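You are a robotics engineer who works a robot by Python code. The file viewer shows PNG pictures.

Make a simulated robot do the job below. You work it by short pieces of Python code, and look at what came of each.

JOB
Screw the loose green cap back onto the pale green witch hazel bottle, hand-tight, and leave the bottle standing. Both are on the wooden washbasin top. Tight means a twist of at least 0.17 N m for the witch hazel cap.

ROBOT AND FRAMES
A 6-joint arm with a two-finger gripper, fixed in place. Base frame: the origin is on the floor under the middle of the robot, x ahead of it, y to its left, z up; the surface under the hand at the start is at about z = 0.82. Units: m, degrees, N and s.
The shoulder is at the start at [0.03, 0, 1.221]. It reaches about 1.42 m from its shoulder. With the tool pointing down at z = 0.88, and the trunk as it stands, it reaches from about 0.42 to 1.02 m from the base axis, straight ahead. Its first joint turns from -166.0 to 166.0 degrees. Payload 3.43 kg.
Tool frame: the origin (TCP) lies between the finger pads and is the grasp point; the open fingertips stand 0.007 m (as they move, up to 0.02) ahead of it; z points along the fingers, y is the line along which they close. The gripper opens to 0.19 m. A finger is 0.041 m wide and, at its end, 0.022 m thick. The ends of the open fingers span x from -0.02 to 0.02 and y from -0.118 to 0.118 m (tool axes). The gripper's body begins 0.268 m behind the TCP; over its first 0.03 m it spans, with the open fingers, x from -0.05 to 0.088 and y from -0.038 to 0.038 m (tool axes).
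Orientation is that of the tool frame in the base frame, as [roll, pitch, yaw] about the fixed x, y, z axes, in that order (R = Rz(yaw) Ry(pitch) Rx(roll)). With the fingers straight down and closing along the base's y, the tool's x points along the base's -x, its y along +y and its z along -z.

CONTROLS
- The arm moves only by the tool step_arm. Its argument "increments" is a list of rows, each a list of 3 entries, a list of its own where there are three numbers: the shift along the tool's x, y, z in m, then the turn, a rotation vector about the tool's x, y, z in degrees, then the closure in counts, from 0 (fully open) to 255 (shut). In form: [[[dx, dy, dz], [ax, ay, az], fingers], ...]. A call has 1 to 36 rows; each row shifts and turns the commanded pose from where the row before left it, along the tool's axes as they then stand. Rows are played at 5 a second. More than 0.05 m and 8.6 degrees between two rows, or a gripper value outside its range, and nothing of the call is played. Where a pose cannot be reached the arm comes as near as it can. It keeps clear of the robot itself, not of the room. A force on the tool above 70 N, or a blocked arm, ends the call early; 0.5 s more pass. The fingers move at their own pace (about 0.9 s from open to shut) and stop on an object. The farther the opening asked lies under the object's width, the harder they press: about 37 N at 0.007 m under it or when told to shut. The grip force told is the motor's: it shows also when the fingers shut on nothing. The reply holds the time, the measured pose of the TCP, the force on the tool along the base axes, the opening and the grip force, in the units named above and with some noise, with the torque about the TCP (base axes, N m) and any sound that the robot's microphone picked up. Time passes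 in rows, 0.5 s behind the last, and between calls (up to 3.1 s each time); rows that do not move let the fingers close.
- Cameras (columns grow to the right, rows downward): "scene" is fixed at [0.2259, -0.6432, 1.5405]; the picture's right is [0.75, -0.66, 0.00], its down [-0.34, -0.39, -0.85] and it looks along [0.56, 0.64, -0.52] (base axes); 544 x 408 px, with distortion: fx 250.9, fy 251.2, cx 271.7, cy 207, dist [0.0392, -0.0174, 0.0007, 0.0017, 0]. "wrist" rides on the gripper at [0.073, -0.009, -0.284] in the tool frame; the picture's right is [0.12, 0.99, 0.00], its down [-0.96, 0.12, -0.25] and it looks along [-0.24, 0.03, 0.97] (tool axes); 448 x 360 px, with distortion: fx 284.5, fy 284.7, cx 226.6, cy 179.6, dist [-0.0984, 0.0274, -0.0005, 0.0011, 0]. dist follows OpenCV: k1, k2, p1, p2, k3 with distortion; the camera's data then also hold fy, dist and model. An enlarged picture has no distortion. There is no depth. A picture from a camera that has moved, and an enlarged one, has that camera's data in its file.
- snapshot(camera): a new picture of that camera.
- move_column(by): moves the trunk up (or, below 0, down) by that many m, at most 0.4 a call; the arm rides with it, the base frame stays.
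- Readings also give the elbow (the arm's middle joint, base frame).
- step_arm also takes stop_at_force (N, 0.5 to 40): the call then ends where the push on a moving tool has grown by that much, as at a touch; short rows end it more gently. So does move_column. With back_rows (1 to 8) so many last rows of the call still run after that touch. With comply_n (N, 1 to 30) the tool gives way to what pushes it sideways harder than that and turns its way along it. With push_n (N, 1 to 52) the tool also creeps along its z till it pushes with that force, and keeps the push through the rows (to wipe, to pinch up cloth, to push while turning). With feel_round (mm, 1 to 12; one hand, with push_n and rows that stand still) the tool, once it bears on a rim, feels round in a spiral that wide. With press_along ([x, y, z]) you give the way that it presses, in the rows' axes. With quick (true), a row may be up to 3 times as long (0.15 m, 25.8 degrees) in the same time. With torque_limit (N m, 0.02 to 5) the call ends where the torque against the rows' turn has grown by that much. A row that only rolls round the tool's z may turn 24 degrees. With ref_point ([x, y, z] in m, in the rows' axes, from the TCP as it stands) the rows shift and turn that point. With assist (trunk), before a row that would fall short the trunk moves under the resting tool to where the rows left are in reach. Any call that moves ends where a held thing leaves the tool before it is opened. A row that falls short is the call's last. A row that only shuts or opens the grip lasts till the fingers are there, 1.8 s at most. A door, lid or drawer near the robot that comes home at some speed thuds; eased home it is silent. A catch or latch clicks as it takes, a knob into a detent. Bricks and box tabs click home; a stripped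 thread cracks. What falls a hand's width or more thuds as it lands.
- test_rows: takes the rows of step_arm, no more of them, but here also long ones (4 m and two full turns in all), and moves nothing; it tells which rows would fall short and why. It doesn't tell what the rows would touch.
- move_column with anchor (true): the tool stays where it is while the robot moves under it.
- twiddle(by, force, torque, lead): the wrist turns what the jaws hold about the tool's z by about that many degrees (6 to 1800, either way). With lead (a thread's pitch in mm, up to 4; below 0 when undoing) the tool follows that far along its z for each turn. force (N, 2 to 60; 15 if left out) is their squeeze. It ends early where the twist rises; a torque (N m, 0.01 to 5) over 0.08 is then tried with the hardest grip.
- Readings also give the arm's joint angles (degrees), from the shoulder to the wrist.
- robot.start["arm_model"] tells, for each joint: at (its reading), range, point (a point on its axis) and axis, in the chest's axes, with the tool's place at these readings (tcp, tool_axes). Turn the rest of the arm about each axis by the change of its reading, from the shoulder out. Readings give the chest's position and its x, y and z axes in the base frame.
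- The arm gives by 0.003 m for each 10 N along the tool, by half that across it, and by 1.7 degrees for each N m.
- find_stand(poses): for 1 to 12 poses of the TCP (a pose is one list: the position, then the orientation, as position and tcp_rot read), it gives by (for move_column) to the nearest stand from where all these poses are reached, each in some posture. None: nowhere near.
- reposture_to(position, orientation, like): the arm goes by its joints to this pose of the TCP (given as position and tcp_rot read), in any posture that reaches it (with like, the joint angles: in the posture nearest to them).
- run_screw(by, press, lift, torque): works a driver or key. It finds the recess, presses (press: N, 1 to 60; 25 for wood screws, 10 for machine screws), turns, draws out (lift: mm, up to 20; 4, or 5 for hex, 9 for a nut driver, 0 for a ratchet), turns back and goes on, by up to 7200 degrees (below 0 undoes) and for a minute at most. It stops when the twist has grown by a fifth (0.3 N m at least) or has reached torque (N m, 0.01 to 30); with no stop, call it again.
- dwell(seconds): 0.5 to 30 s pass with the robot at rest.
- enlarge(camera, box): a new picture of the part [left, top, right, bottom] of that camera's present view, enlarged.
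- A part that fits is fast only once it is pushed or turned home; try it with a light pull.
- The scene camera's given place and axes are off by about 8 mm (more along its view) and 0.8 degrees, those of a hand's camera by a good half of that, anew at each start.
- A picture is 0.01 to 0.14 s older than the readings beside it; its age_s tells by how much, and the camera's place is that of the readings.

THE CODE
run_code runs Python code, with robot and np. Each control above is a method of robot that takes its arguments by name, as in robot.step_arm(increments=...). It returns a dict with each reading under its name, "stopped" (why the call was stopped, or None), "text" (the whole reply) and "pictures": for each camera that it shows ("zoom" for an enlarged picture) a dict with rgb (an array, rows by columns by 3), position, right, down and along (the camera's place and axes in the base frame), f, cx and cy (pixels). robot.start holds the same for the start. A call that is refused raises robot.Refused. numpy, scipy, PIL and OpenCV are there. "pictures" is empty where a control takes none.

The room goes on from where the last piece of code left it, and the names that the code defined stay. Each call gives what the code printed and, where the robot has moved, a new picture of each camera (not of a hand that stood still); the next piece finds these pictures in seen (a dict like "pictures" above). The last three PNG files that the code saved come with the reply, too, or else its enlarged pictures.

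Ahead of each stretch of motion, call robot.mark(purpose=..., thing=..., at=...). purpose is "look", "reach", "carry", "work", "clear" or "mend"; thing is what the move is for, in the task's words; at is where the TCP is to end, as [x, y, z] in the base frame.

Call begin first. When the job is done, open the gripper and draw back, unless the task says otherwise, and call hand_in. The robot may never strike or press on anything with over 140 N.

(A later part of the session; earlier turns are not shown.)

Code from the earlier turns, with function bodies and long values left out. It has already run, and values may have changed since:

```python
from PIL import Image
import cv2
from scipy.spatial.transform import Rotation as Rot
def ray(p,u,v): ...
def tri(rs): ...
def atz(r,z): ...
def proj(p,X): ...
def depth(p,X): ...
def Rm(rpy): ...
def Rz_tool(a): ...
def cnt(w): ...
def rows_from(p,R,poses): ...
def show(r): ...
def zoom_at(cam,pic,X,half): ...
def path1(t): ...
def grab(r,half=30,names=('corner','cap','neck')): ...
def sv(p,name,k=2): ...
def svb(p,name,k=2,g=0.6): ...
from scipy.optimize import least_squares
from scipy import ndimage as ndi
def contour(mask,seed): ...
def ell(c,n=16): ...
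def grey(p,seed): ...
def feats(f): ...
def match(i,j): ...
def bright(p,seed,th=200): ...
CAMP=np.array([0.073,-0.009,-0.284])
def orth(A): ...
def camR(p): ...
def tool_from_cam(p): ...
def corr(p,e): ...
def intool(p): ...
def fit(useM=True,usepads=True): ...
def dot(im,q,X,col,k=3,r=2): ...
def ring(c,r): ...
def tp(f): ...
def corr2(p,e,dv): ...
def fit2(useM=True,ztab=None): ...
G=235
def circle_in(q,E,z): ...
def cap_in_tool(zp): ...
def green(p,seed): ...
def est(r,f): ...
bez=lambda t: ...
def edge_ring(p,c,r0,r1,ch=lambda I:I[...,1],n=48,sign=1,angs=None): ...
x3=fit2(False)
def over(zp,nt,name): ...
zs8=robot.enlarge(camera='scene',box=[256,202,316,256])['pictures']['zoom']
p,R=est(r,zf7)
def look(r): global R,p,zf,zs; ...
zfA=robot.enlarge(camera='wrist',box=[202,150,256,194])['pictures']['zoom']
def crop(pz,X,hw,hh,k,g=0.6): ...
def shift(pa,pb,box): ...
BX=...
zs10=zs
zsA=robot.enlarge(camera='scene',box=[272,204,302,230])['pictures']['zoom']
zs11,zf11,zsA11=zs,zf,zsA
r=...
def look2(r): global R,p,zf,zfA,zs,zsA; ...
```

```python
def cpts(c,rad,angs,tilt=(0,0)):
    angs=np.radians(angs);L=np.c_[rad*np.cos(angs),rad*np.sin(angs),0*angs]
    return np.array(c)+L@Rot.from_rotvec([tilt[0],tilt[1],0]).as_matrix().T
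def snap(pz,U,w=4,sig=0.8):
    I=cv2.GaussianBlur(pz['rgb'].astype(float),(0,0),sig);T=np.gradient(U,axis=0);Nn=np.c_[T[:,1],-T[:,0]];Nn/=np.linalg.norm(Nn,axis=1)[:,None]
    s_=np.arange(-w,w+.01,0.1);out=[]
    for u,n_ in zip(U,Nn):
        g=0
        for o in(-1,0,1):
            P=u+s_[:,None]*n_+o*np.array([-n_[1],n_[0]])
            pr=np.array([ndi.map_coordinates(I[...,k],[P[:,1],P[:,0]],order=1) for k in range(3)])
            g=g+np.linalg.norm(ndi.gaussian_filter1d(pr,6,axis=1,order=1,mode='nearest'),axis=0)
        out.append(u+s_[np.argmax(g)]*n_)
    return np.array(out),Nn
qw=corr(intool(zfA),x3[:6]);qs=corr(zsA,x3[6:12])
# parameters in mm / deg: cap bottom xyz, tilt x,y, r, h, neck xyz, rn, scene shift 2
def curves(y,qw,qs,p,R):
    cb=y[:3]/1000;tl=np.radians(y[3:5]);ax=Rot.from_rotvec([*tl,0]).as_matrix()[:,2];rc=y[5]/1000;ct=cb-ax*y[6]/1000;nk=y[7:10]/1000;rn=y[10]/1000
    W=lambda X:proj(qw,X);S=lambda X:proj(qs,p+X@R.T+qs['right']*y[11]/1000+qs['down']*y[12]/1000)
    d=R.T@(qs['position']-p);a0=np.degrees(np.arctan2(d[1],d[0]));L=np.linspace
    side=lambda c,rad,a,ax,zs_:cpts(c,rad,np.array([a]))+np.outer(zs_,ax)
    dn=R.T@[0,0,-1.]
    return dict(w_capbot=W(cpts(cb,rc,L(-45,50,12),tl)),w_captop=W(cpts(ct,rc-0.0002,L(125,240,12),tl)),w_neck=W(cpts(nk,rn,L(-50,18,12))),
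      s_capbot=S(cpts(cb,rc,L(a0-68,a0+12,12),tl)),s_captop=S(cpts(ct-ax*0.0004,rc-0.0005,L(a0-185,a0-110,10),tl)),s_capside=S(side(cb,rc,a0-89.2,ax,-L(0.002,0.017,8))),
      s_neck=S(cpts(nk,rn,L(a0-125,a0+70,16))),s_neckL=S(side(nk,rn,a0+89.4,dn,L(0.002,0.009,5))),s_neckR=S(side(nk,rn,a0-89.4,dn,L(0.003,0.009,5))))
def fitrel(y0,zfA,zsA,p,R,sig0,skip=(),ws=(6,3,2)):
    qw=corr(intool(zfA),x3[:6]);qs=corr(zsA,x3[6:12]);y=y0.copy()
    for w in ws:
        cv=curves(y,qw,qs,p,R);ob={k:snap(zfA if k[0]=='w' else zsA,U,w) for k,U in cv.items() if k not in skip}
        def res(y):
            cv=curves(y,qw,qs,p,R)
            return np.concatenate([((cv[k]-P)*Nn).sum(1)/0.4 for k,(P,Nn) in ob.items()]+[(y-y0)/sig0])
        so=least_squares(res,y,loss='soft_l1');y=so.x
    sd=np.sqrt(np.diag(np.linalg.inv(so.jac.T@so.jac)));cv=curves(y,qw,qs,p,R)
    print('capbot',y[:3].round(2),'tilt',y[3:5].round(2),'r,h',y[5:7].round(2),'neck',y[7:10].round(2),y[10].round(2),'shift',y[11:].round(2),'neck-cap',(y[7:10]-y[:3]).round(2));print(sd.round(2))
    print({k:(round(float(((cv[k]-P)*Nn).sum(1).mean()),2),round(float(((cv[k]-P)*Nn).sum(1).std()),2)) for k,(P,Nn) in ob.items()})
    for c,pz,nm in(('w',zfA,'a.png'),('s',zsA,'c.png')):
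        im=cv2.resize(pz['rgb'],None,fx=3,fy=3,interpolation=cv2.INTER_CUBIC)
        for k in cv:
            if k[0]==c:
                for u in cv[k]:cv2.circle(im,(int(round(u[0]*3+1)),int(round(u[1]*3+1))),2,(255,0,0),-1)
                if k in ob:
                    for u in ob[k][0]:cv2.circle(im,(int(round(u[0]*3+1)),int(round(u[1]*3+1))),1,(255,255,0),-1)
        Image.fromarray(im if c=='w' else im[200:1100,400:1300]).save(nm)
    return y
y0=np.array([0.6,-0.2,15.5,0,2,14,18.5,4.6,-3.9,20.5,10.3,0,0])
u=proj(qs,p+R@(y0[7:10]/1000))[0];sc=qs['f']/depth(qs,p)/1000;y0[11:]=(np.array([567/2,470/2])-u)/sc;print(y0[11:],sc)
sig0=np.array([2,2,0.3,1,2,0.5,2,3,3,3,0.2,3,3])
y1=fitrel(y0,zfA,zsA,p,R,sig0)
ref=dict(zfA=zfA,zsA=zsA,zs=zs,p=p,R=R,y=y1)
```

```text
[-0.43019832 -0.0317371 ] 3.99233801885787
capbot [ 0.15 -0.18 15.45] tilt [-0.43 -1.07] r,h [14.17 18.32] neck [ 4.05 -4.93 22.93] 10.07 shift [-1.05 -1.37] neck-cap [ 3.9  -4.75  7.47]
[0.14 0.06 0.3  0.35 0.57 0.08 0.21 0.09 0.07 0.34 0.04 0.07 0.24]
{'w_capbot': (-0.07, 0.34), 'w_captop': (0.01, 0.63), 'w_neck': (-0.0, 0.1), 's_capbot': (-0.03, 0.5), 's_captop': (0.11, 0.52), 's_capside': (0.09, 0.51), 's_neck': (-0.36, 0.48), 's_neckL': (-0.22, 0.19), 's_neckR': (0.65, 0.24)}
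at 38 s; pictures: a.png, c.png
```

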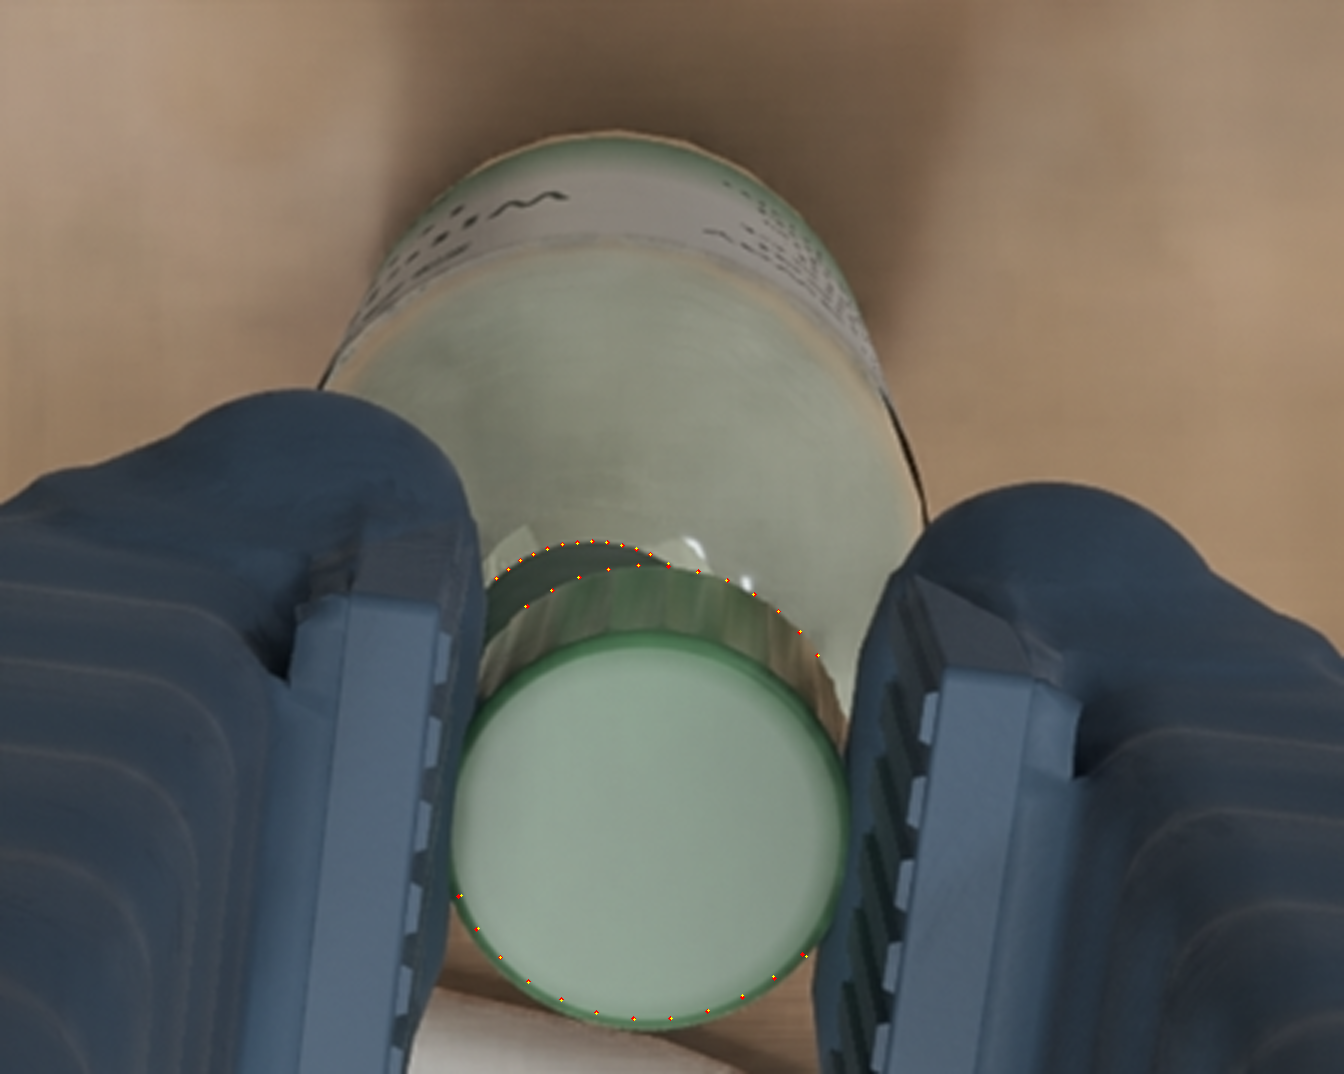

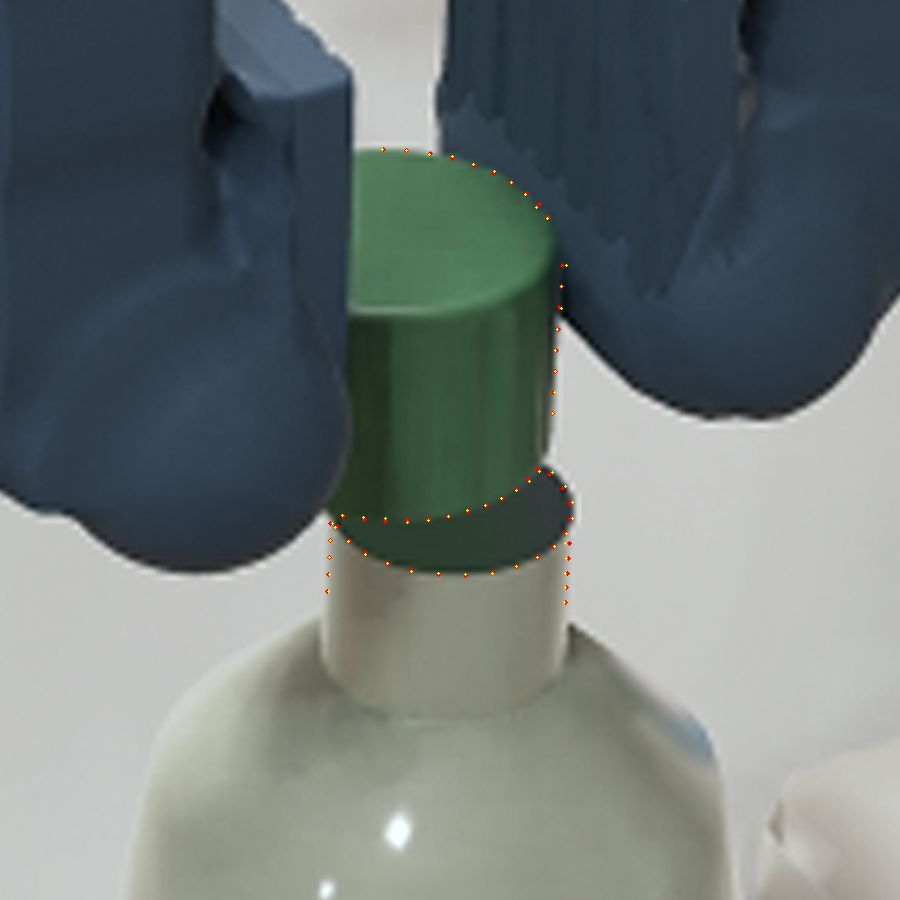

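```python
y0=y1.copy();y0[4]=2;y0[3]=0
sig0=np.array([2,2,0.3,0.5,0.7,0.5,2,3,3,3,0.2,3,3])
y1=fitrel(y0,zfA,zsA,p,R,sig0,skip=('w_captop',));ref['y']=y1
p11=np.array([0.8185,-0.0477,0.9994]);R11=Rm([-179.64,-0.02,-104.73])
y0=y1.copy();y0[7:10]=[8,-1.5,17.5]
qs=corr(zsA11,x3[6:12]);u=proj(qs,p11+R11@(y0[7:10]/1000))[0];y0[11:]=(np.array([546/2,481/2])-u)/sc
y11=fitrel(y0,zf11,zsA11,p11,R11,sig0,skip=('w_captop',))
print('finger shift',shift(zsA11,zsA,(300,150,440,235)))
```

```text
capbot [-0.05 -0.25 15.46] tilt [-0.11  1.24] r,h [14.43 18.69] neck [ 4.18 -4.95 22.27] 10.06 shift [-1.16 -0.89] neck-cap [ 4.23 -4.7   6.81]
[0.19 0.06 0.3  0.42 0.81 0.16 0.21 0.09 0.07 0.37 0.04 0.08 0.27]
{'w_capbot': (-0.04, 0.35), 'w_neck': (-0.01, 0.1), 's_capbot': (-0.01, 0.69), 's_captop': (0.1, 0.47), 's_capside': (0.08, 0.68), 's_neck': (-0.38, 0.5), 's_neckL': (-0.19, 0.17), 's_neckR': (0.61, 0.24)}
capbot [-0.08 -0.11 15.5 ] tilt [0.9  0.94] r,h [14.49 18.22] neck [ 8.28 -1.9  16.19] 9.99 shift [-0.76 -0.17] neck-cap [ 8.36 -1.79  0.7 ]
[0.23 0.1  0.3  0.66 0.65 0.21 0.23 0.09 0.13 0.36 0.04 0.12 0.26]
{'w_capbot': (-0.16, 0.59), 'w_neck': (0.43, 0.94), 's_capbot': (0.15, 0.84), 's_captop': (0.03, 0.39), 's_capside': (-0.12, 0.78), 's_neck': (-0.41, 0.72), 's_neckL': (-0.28, 0.48), 's_neckR': (0.32, 0.35)}
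finger shift (array([ 2.49, -3.92]), 0.994)
at 38 s; pictures: a.png, c.png
```

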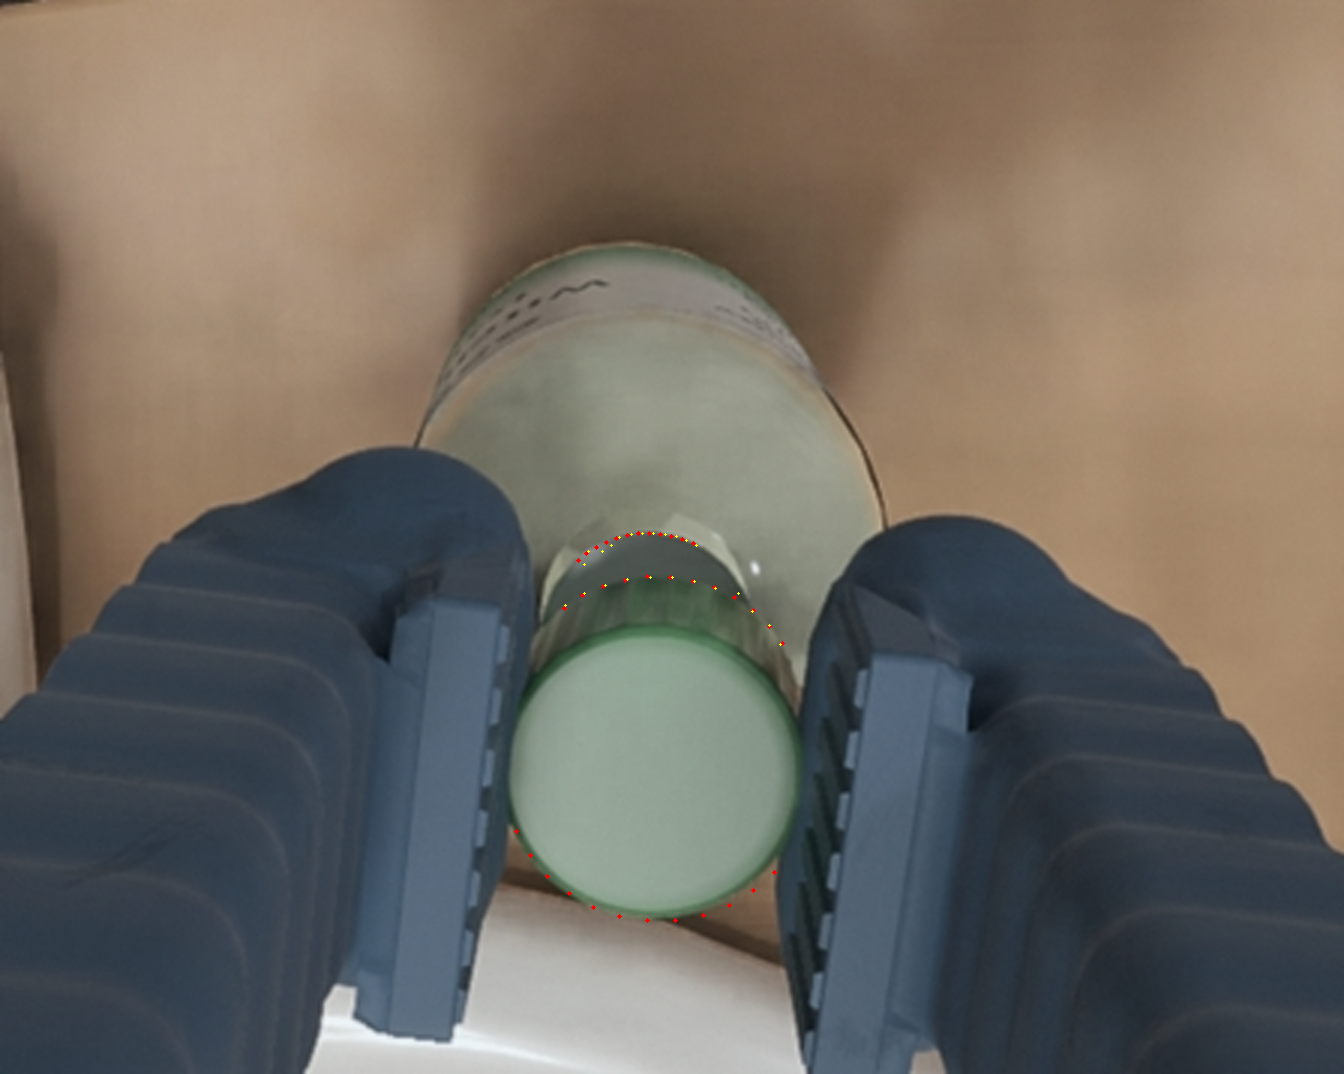

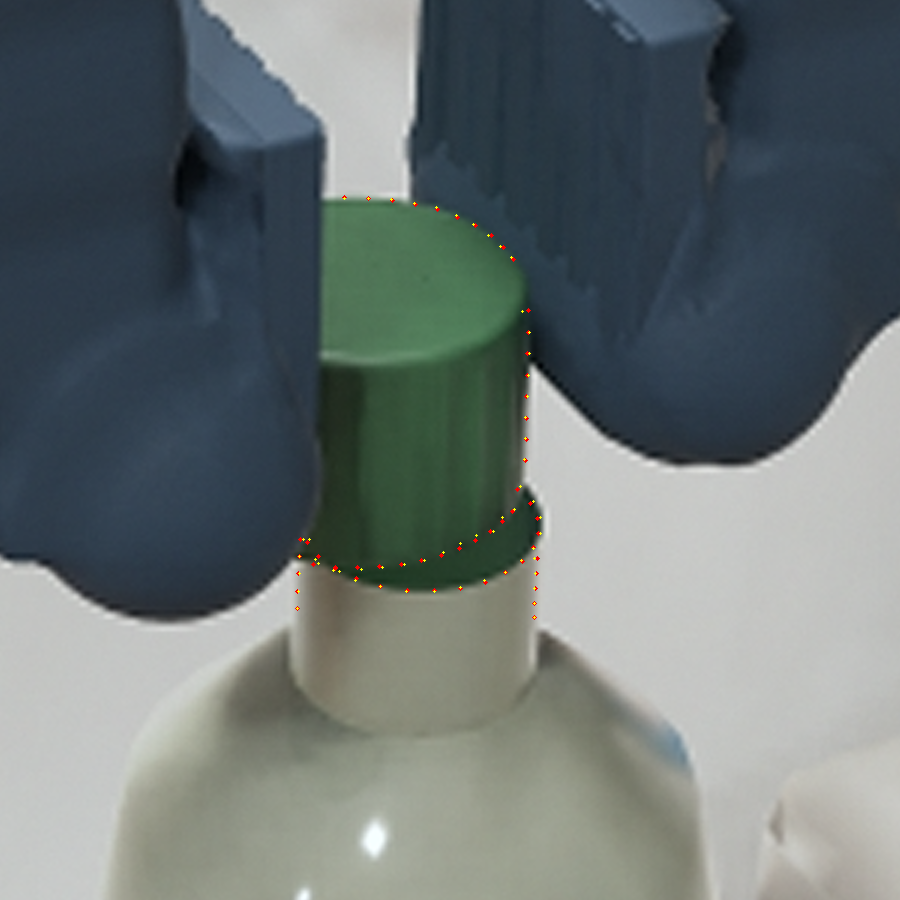

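```python
def avg(cam,box,n=4):
    L=[robot.enlarge(camera=cam,box=box)['pictures']['zoom'] for _ in range(n)]
    q=dict(L[0]);q['rgb']=np.mean([l['rgb'] for l in L],0).round().astype(np.uint8);return q
WB=[20,0,428,328]
ref['wide']=avg('wrist',WB)
rows=[[[0.0039/3,-0.0047/3,0.0015],[-0.26/3,-2.1/3,0],G]]*3+[[[0,0,0.0008],[0,0,0],G]]+[[[0,0,0],[0,0,0],G]]*3
r=robot.step_arm(increments=rows,ref_point=[0,0,0.018])
show(r);look2(r);wide=avg('wrist',WB)
Image.fromarray(np.hstack([ref['wide']['rgb'],wide['rgb']])).resize((1792,716),Image.BICUBIC).save('b.png')
```

```text
{'stopped': None, 't': 39.7, 'position': [0.8212, -0.0563, 0.9994], 'tcp_rot': [179.9, 2.6, -104.7], 'wrist_force': [1.3, 0.1, 0.2], 'mean force': [-0.16, -0.05, 0.06], 'torque': [-0.03, 0.0, -0.01], 'opening': 0.0268, 'grasp_force': 36.9, 'joint angles': [5.4, 41.2, 0.0, 83.0, 3.0, 55.6, -82.4], "joints allow a turn about the tool's z of": [250.0, -90.0], 'trunk travel left (down, up)': [-0.198, 0.242], 'chest position': [0.001, 0.0, 1.2194]}
est [ 0.8216 -0.0563  0.9988] [ 179.91    2.56 -104.71]
at 40 s; pictures: scene, wrist, a.png, c.png, b.png
```

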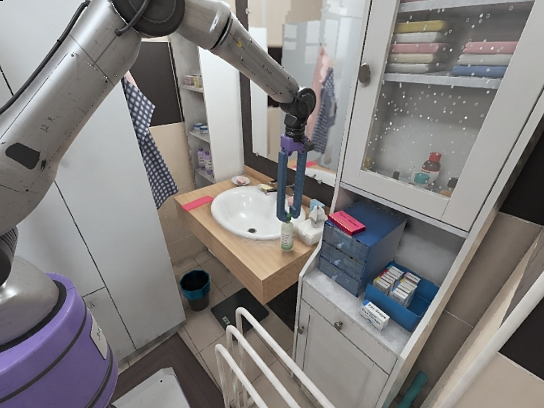

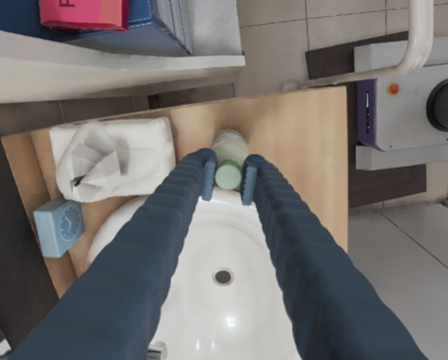

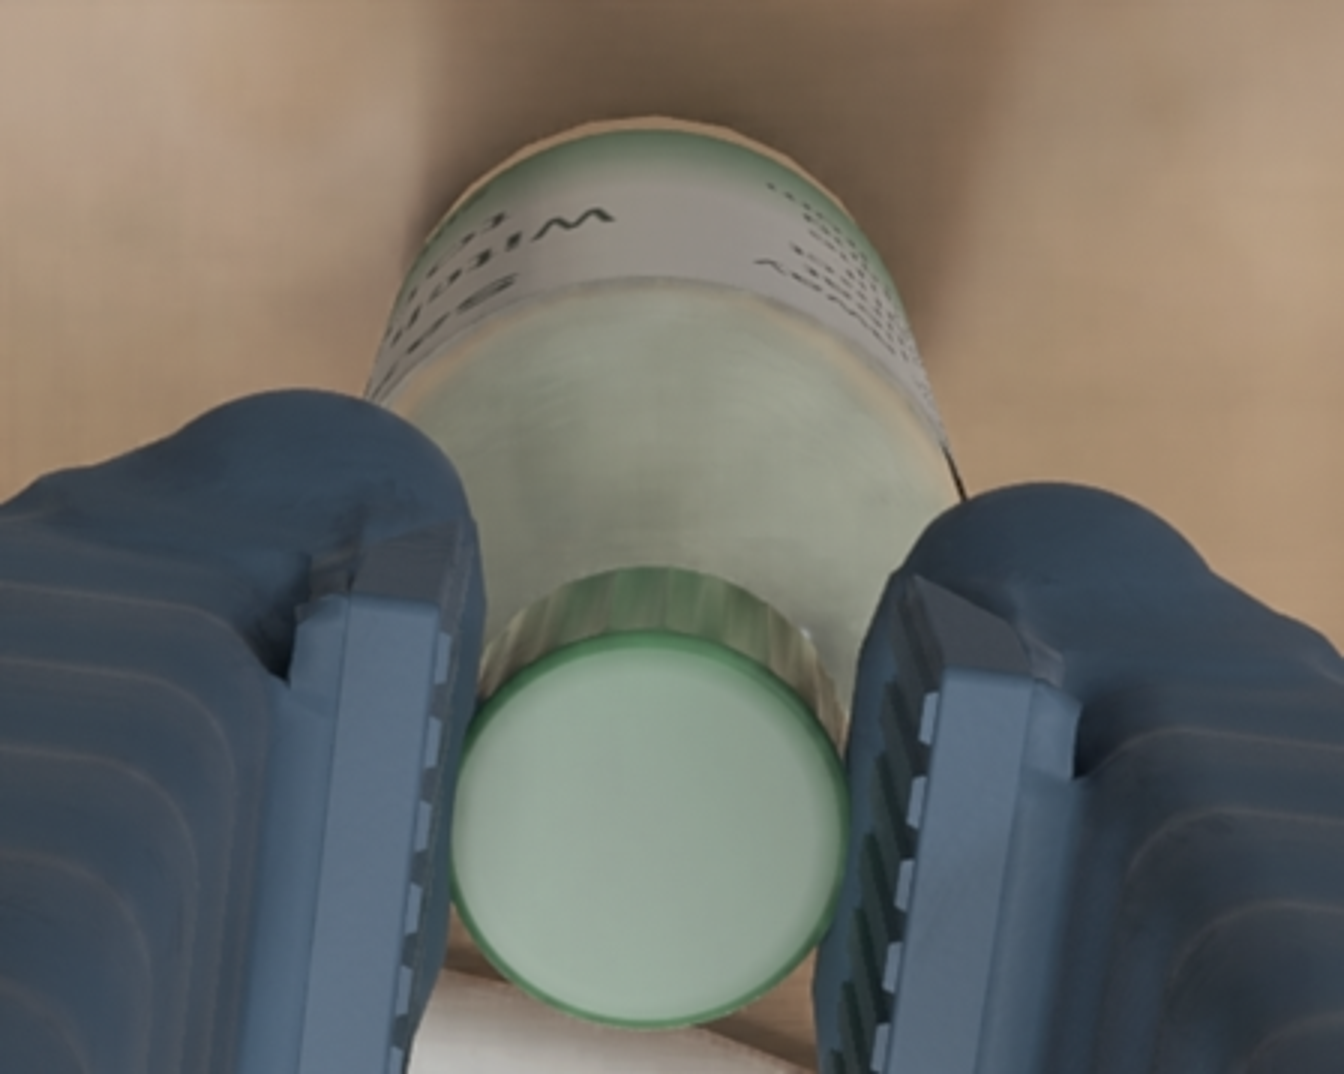

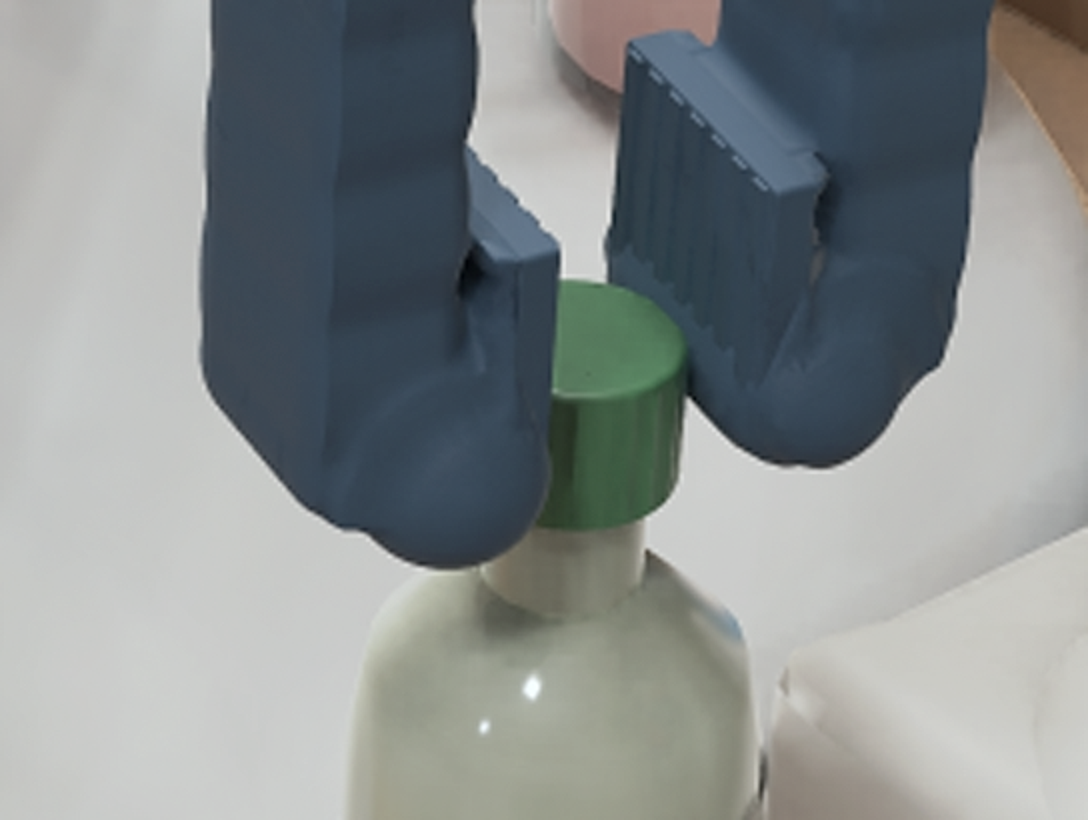

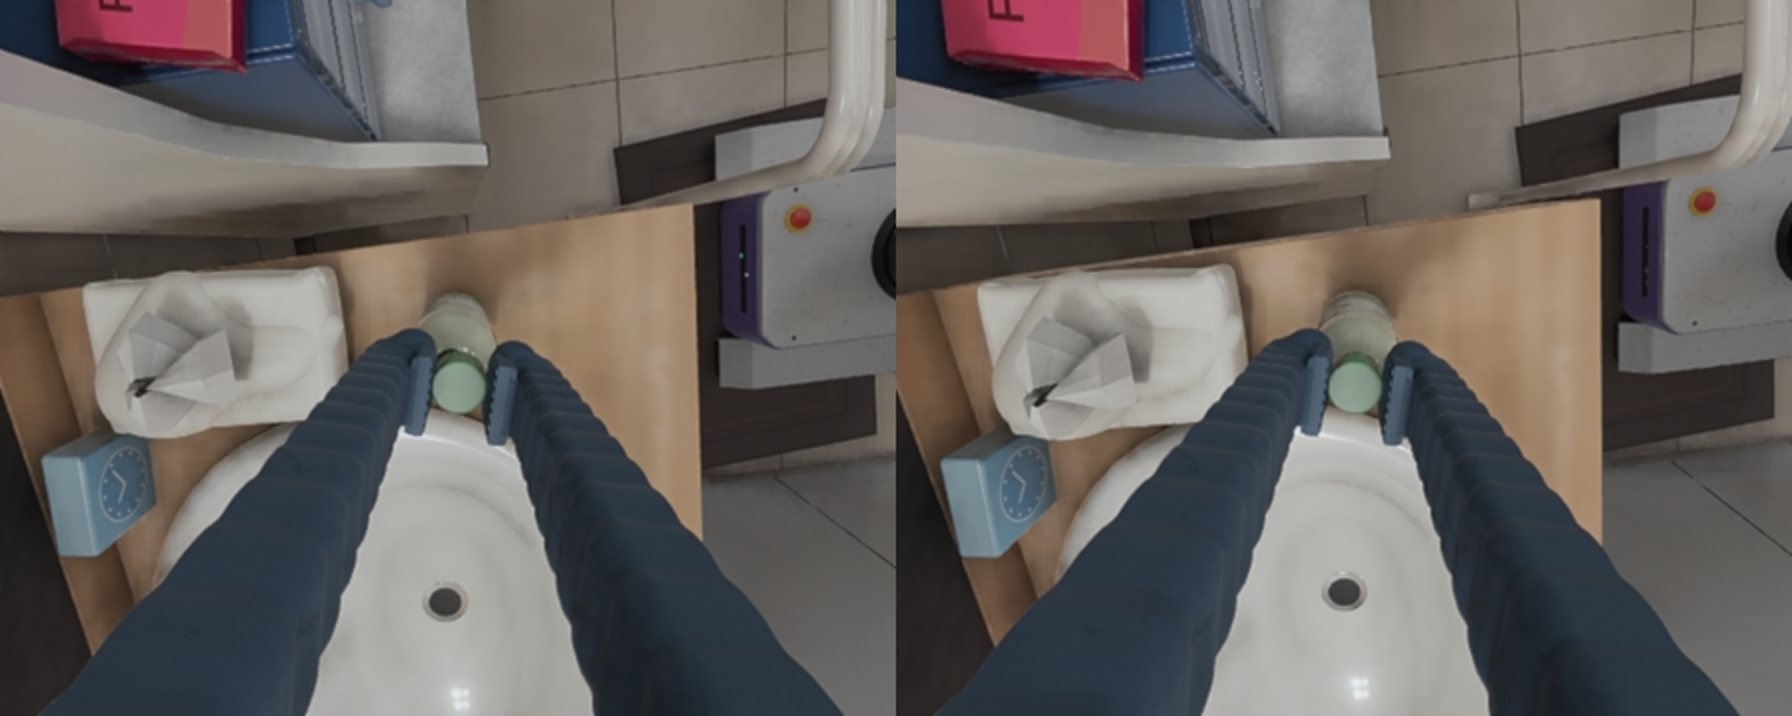

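```python
capb=np.array([0.25,-0.22,15.5])/1000
Nw=ref['p']+ref['R']@(np.array([4.15,-4.95,22.3])/1000)
def label_pts(pz):
    return None
def wedge(pz,u0,v0,w=5):
    pass
def arcfit(pz,p,R,dz,rad,angs,Nc,w=(4,2),ch=None):
    q=corr(intool(pz),x3[:6]);yaw=np.degrees(np.arctan2(R[1,0],R[0,0]));c=np.array(Nc[:2])*1000
    f=lambda c:proj(q,(cpts([c[0]/1000,c[1]/1000,Nc[2]-dz],rad,yaw-angs)-p)@R)
    for w_ in w:
        P,Nn=snap(pz,f(c),w_)
        so=least_squares(lambda c:((f(c)-P)*Nn).sum(1)/0.3,c,loss='soft_l1');c=so.x
    return c,P,(so.fun*0.3).std()
def offs(zfA,zsA,p,R,save=True):
    ims=[];out=[]
    for pz,pp,RR in((ref['zfA'],ref['p'],ref['R']),(zfA,p,R)):
        im=cv2.resize(pz['rgb'],None,fx=3,fy=3,interpolation=cv2.INTER_CUBIC);o=[]
        for dz,rad,an in((0.052,0.0276,np.linspace(-25,35,16)),(0.139,0.0272,np.linspace(-35,40,16))):
            c,P,sd=arcfit(pz,pp,RR,dz,rad,an,Nw,w=(2.5,1.5));o.append(c);print(dz,(c-Nw[:2]*1000).round(2),round(sd,2))
            for u in P:cv2.circle(im,(int(round(u[0]*3+1)),int(round(u[1]*3+1))),1,(255,0,0),-1)
        out.append(o);ims.append(im[80:480,280:1000])
    Image.fromarray(np.vstack(ims)).save('a.png')
    d=np.array(out[1])-np.array(out[0]);dn=d[0]+(d[0]-d[1])*0.052/0.087*0.5
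    # scene: shift of a point on the cap's front
    Xc=np.array([0.012,-0.002,0.006]);qs=corr(zsA,x3[6:12]);sc=qs['f']/depth(qs,p)/1000
    pred=(proj(qs,p+R@Xc)-proj(qs,ref['p']+ref['R']@Xc))[0]
    A=ref['zsA']['rgb'].astype(np.float32);B=zsA['rgb'].astype(np.float32)
    l,t_,r_,b_=256,130,330,218
    W=np.array([[1,0,l+pred[0]],[0,1,t_+pred[1]]],np.float32)
    cc,W=cv2.findTransformECC(A[t_:b_,l:r_,1].copy(),B[...,1].copy(),W,cv2.MOTION_EUCLIDEAN,(3,200,1e-6),None,3)
    Xc=np.array([0.010,-0.010,0.002]);u0=proj(qs,ref['p']+ref['R']@Xc)[0]+ref['y'][11:]*sc
    pred=(proj(qs,p+R@Xc)-proj(qs,ref['p']+ref['R']@Xc))[0]
    obs=W@[u0[0]-l,u0[1]-t_,1]-u0;e=(obs-pred)/sc;print('scene resid mm',e.round(2),round(cc,3),'wrist resid',d.round(2))
    cam=p+R@CAMP;v_=(Nw-[0,0,0.04]-cam);v_=v_/-v_[2]
    J=np.array([(proj(qs,p+np.eye(3)[i]*0.001)-proj(qs,p))[0]/sc for i in range(3)]).T
    Aq=np.vstack([J,[[-1,0,-v_[0]],[0,-1,-v_[1]]]]);dp,rs=np.linalg.lstsq(Aq,np.r_[e,dn],rcond=None)[:2]
    print('dp',dp.round(2),np.sqrt(rs).round(2));o=(R.T@(Nw-p-dp/1000)-capb)*1000;print('neck - cap rim (tool, mm)',o.round(2));return o
o=offs(zfA,zsA,p,R)
```

```text
0.052 [ 0.15 -0.38] 0.39
0.139 [ 0.23 -0.2 ] 0.22
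0.052 [-0.97  0.21] 0.48
0.139 [-0.46 -0.19] 0.19
scene resid mm [0.39 0.23] 0.986 wrist resid [[-1.13  0.59]
 [-0.68  0.01]]
dp [ 1.   -0.21 -0.73] [0.66]
neck - cap rim (tool, mm) [0.05 0.22 0.52]
at 40 s; pictures: a.png
```

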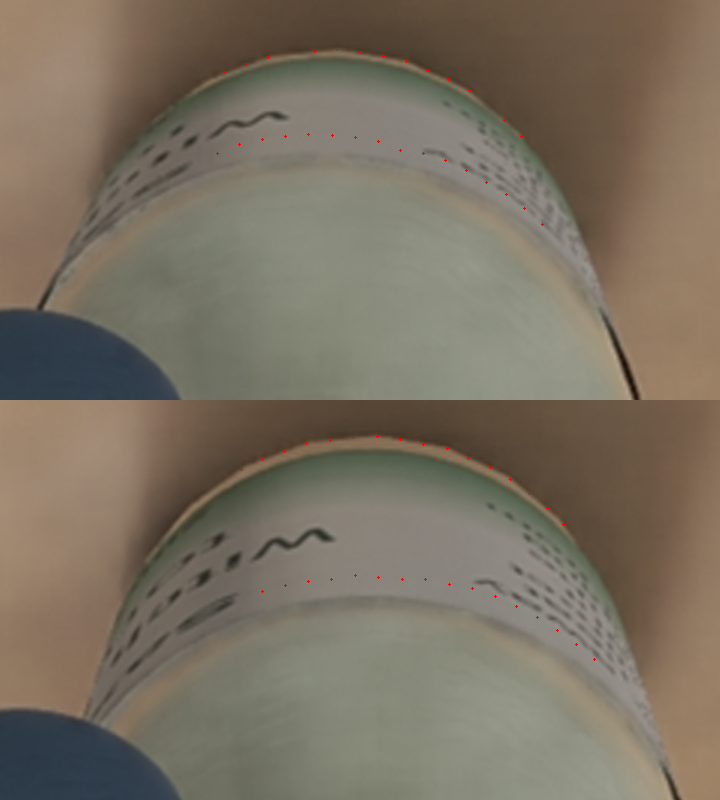

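```python
def offs(zfA,zsA,p,R):
    ims=[];out=[]
    for pz,pp,RR in((ref['zfA'],ref['p'],ref['R']),(zfA,p,R)):
        im=cv2.resize(pz['rgb'],None,fx=3,fy=3,interpolation=cv2.INTER_CUBIC);o=[]
        I=pz['rgb'].astype(float);pc=dict(pz);pc['rgb']=np.repeat((I[...,1]-I[...,2])[...,None],3,2)
        for pq,dz,rad,an in((pc,0.044,0.0262,np.linspace(-50,55,30)),(pz,0.146,0.0267,np.linspace(-50,50,30))):
            c,P,sd=arcfit(pq,pp,RR,dz,rad,an,Nw,w=(4,2));o.append(c);print(dz,(c-Nw[:2]*1000).round(2),round(sd,2))
            for u in P:cv2.circle(im,(int(round(u[0]*3+1)),int(round(u[1]*3+1))),1,(255,0,0),-1)
        out.append(o);ims.append(im[80:480,280:1000])
    Image.fromarray(np.vstack(ims)).save('d.png')
    d=np.array(out[1])-np.array(out[0]);dn=d[0]*0.8+d[1]*0.2
    qs=corr(zsA,x3[6:12]);sc=qs['f']/depth(qs,p)/1000
    Xc=np.array([0.010,-0.010,0.002]);u0=proj(qs,ref['p']+ref['R']@Xc)[0]+ref['y'][11:]*sc
    pred=(proj(qs,p+R@Xc)-proj(qs,ref['p']+ref['R']@Xc))[0]
    A=ref['zsA']['rgb'].astype(np.float32);B=zsA['rgb'].astype(np.float32)
    l,t_,r_,b_=256,130,330,218
    W=np.array([[1,0,l+pred[0]],[0,1,t_+pred[1]]],np.float32)
    cc,W=cv2.findTransformECC(A[t_:b_,l:r_,1].copy(),B[...,1].copy(),W,cv2.MOTION_EUCLIDEAN,(3,200,1e-6),None,3)
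    obs=W@[u0[0]-l,u0[1]-t_,1]-u0;e=(obs-pred)/sc;print('scene resid mm',e.round(2),round(cc,3),'wrist resid',d.round(2))
    cam=p+R@CAMP;v_=(Nw-[0,0,0.04]+R[:,0]*0.022-cam);v_=v_/-v_[2]
    J=np.array([(proj(qs,p+np.eye(3)[i]*0.001)-proj(qs,p))[0]/sc for i in range(3)]).T
    Aq=np.vstack([J,[[-1,0,-v_[0]],[0,-1,-v_[1]]]]);dp,rs=np.linalg.lstsq(Aq,np.r_[e,dn],rcond=None)[:2]
    print('dp',dp.round(2),np.sqrt(rs).round(2));o=(R.T@(Nw-p-dp/1000)-capb)*1000;print('neck - cap rim (tool, mm)',o.round(2));return o
o=offs(zfA,zsA,p,R)
for nm,bx in dict(base=(228,362,325,388),text=(238,238,330,335),spec=(258,172,286,196)).items(): print(nm,shift(ref['zs'],zs,bx))
```

```text
0.044 [-0.28 -0.45] 0.61
0.146 [ 0.14 -0.14] 0.28
0.044 [-0.93 -0.21] 0.5
0.146 [-0.5   0.15] 0.27
scene resid mm [0.39 0.23] 0.986 wrist resid [[-0.64  0.24]
 [-0.64  0.29]]
dp [ 0.6  -0.09 -0.5 ] [0.12]
neck - cap rim (tool, mm) [ 0.07 -0.2   0.75]
base (array([ 0.01, -0.02]), 0.999)
text (array([-0.,  0.]), 0.999)
spec (array([-0.02,  0.09]), 0.974)
at 40 s; pictures: d.png
```

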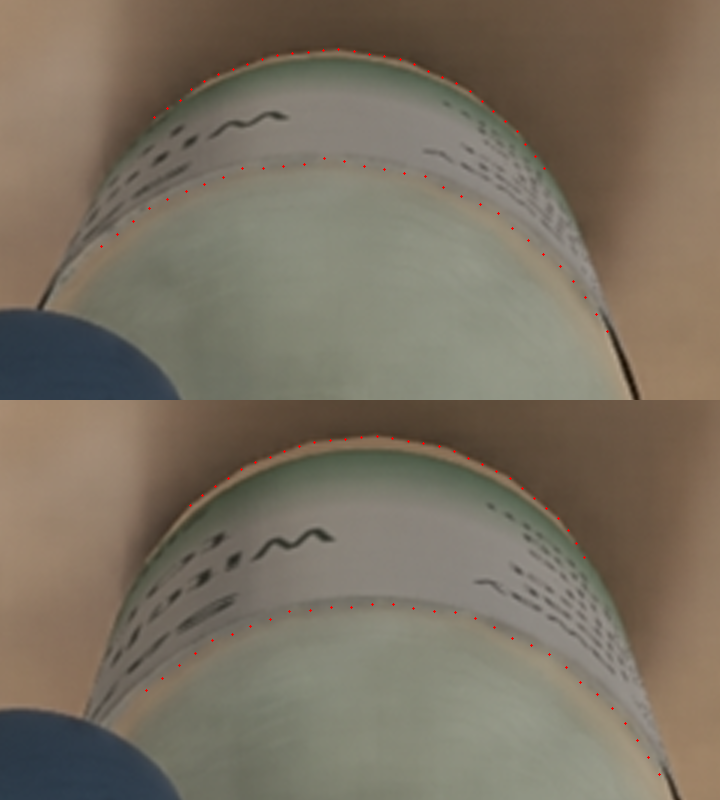

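```python
robot.mark(purpose='carry',thing='green cap',at=[0.822,-0.0563,0.987])
dn=R.T@[0,0,-1.]
rows=[[list(map(float,dn*0.0005+[0,-0.0001,0])),[0,0,0],G]]+[[list(map(float,dn*0.0007)),[0,0,0],G]]*6+[[list(map(float,dn*0.0012)),[0,0,0],G]]*12
r=robot.step_arm(increments=rows,stop_at_force=5)
show(r);look2(r)
try:o=offs(zfA,zsA,p,R)
except Exception as e:print(e)
BB=dict(base=(228,362,325,388),text=(238,238,330,335),spec=(258,172,286,196))
for nm,bx in BB.items(): print(nm,shift(ref['zs'],zs,bx))
```

```text
{'stopped': "stopped in row 17: the force on the tool changed by as much as was asked; the commanded pose now lies on the row's line, as far along as the tool got", 't': 43.6, 'position': [0.8227, -0.0562, 0.9879], 'tcp_rot': [179.7, 2.4, -104.8], 'wrist_force': [-1.8, -0.3, 2.4], 'torque': [-0.14, 0.07, 0.0], 'opening': 0.0268, 'grasp_force': 36.9, 'joint angles': [5.4, 41.9, 0.0, 83.3, 2.9, 54.6, -82.4], "joints allow a turn about the tool's z of": [250.0, -90.0], 'trunk travel left (down, up)': [-0.198, 0.242], 'chest position': [0.0008, 0.0001, 1.2194], 'stopped in row 17': "the force on the tool changed by as much as was asked; the commanded pose now lies on the row's line, as far along as the tool got"}
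est [ 0.8228 -0.0561  0.9868] [ 179.76    2.43 -104.76]
0.044 [-0.28 -0.45] 0.61
0.146 [ 0.14 -0.14] 0.28
0.044 [-0.7  -0.14] 0.5
0.146 [-1.54  0.56] 0.9
scene resid mm [0.42 0.39] 0.982 wrist resid [[-0.41  0.32]
 [-1.68  0.7 ]]
dp [ 0.61 -0.18 -0.67] [0.16]
neck - cap rim (tool, mm) [ 1.000e-02  9.300e-01 -1.142e+01]
base (array([-1.41,  0.55]), 0.989)
text (array([-0.53, -0.27]), 0.931)
spec (array([ 0.98, -0.2 ]), 0.557)
at 44 s; pictures: scene, wrist, b.png, c.png, d.png
```

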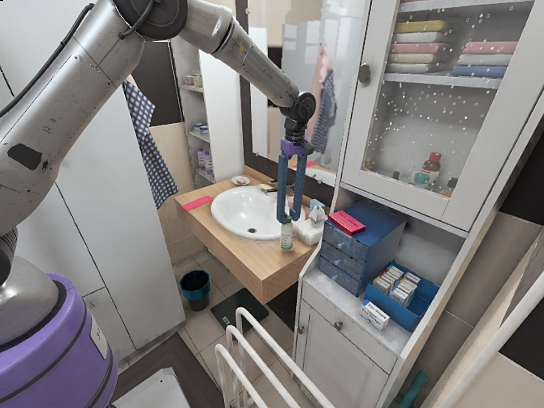

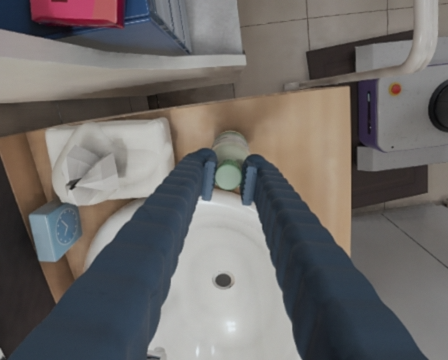

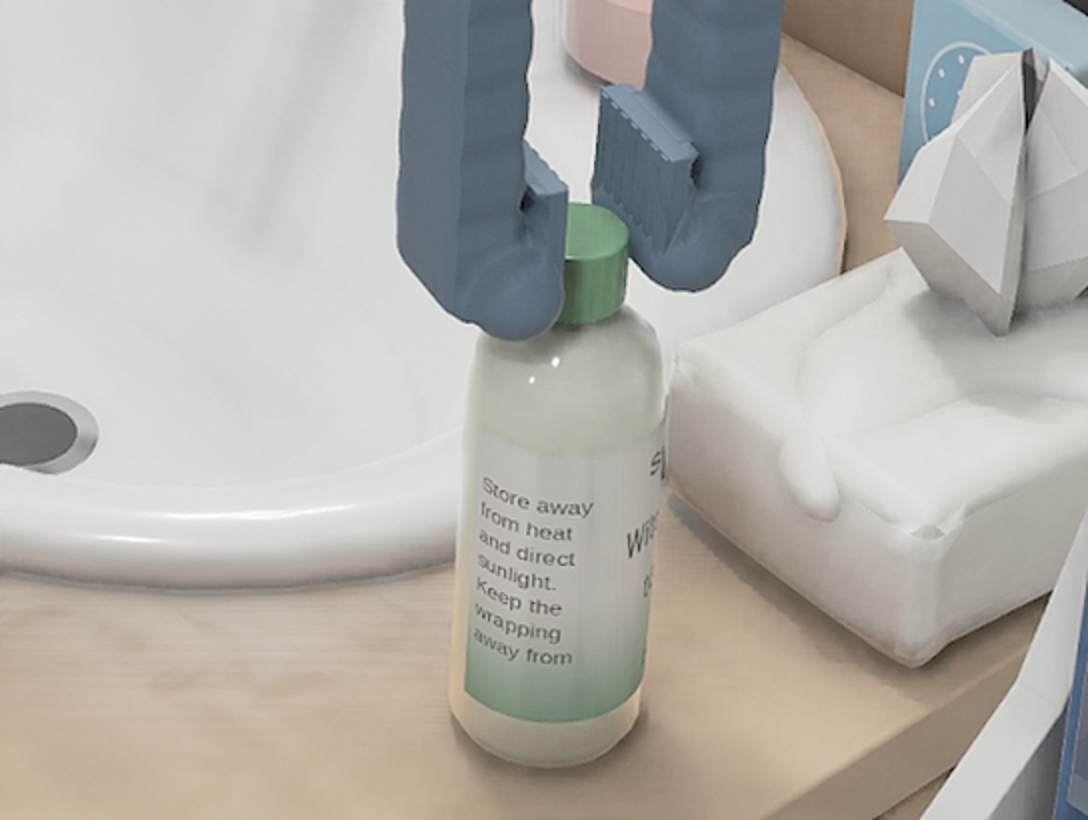

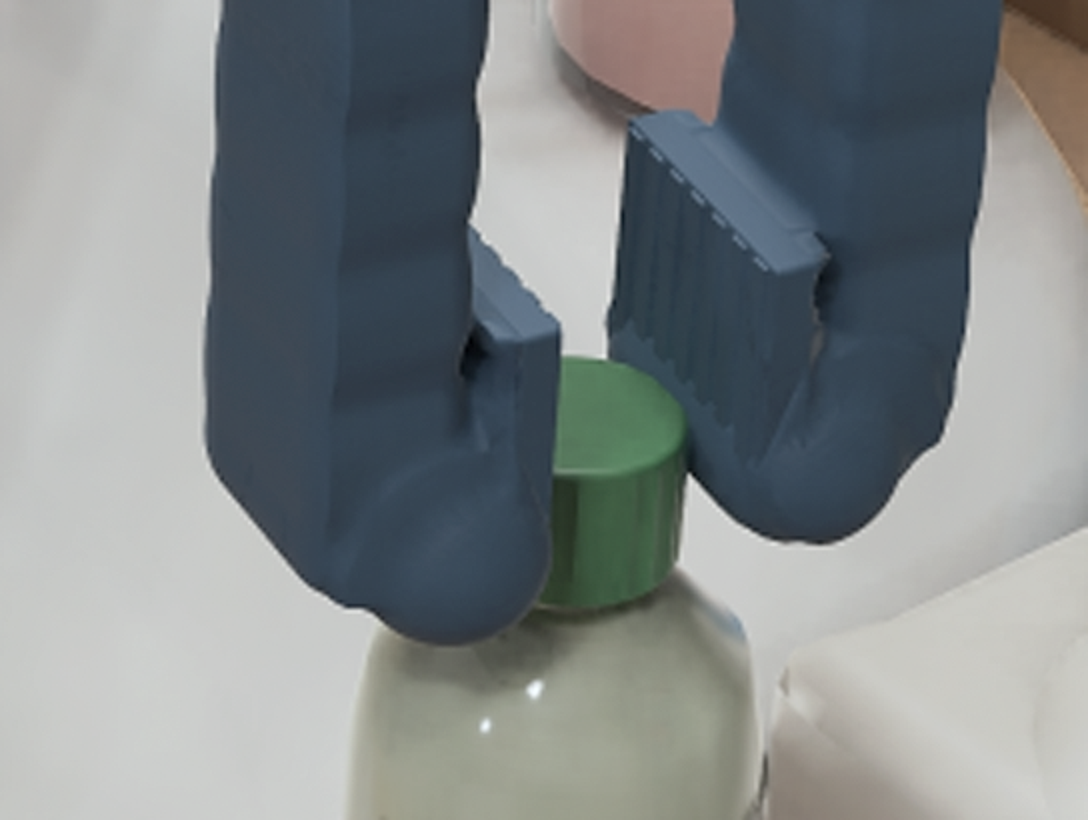

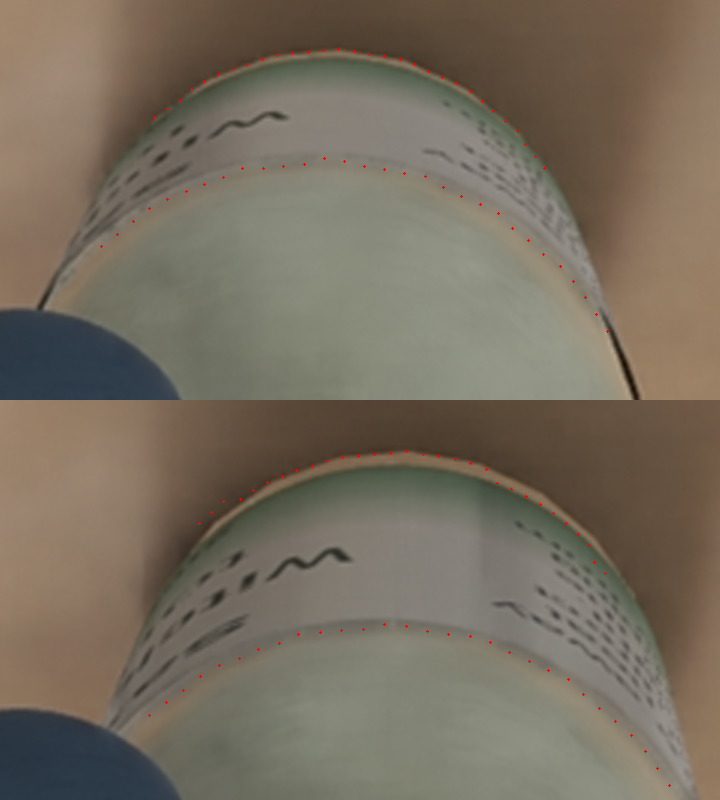

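```python
zs12=zs
tgt=np.array([0.8203,-0.0555,p[2]])
robot.mark(purpose='work',thing='green cap',at=list(map(float,tgt)))
GO=int(cnt(0.040))
from scipy.spatial.transform import Slerp
RT=Rz_tool(-162)
sl=Slerp([0,1],Rot.from_matrix([R,RT]));n=11
poses=[(p,R,GO)]+[(p+(tgt-p)*i/n,sl(i/n).as_matrix(),GO) for i in range(1,n+1)]+[(tgt,RT,GO)]*2
r=robot.step_arm(increments=rows_from(p,R,poses))
show(r);look2(r)
for nm,bx in BB.items(): print(nm,shift(ref['zs'],zs,bx))
cap_in_tool(zf)
```

```text
{'stopped': None, 't': 46.9, 'position': [0.82, -0.0562, 0.9876], 'tcp_rot': [179.8, -0.1, -18.0], 'wrist_force': [0.6, 0.3, -0.2], 'mean force': [-0.17, 0.09, -0.23], 'torque': [-0.03, -0.01, 0.02], 'opening': 0.0399, 'grasp_force': 0.1, 'joint angles': [3.9, 41.7, 0.0, 83.6, -0.3, 54.5, -165.8], "joints allow a turn about the tool's z of": [330.0, 0.0], 'trunk travel left (down, up)': [-0.198, 0.242], 'chest position': [0.0009, 0.0001, 1.2194]}
est [ 0.8199 -0.0558  0.9869] [ 1.7982e+02 -4.0000e-02 -1.7980e+01]
base (array([-2.47,  0.81]), 0.986)
text (array([-2.07,  0.84]), 0.967)
Traceback (most recent call last):
  File "code30", line 11, in <module>
    for nm,bx in BB.items(): print(nm,shift(ref['zs'],zs,bx))
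                                      ~~~~~^^^^^^^^^^^^^^^^^
  File "code20", line 18, in shift
    cc,W=cv2.findTransformECC(A[t_:b_,l:r_],B,W,cv2.MOTION_TRANSLATION,(3,100,1e-5),None,3)
         ~~~~~~~~~~~~~~~~~~~~^^^^^^^^^^^^^^^^^^^^^^^^^^^^^^^^^^^^^^^^^^^^^^^^^^^^^^^^^^^^^^
cv2.error: OpenCV(4.12.0) /io/opencv/modules/video/src/ecc.cpp:589: error: (-7:Iterations do not converge) The algorithm stopped before its convergence. The correlation is going to be minimized. Images may be uncorrelated or non-overlapped in function 'findTransformECC'
at 47 s; pictures: scene, wrist, a.png, b.png, c.png
```

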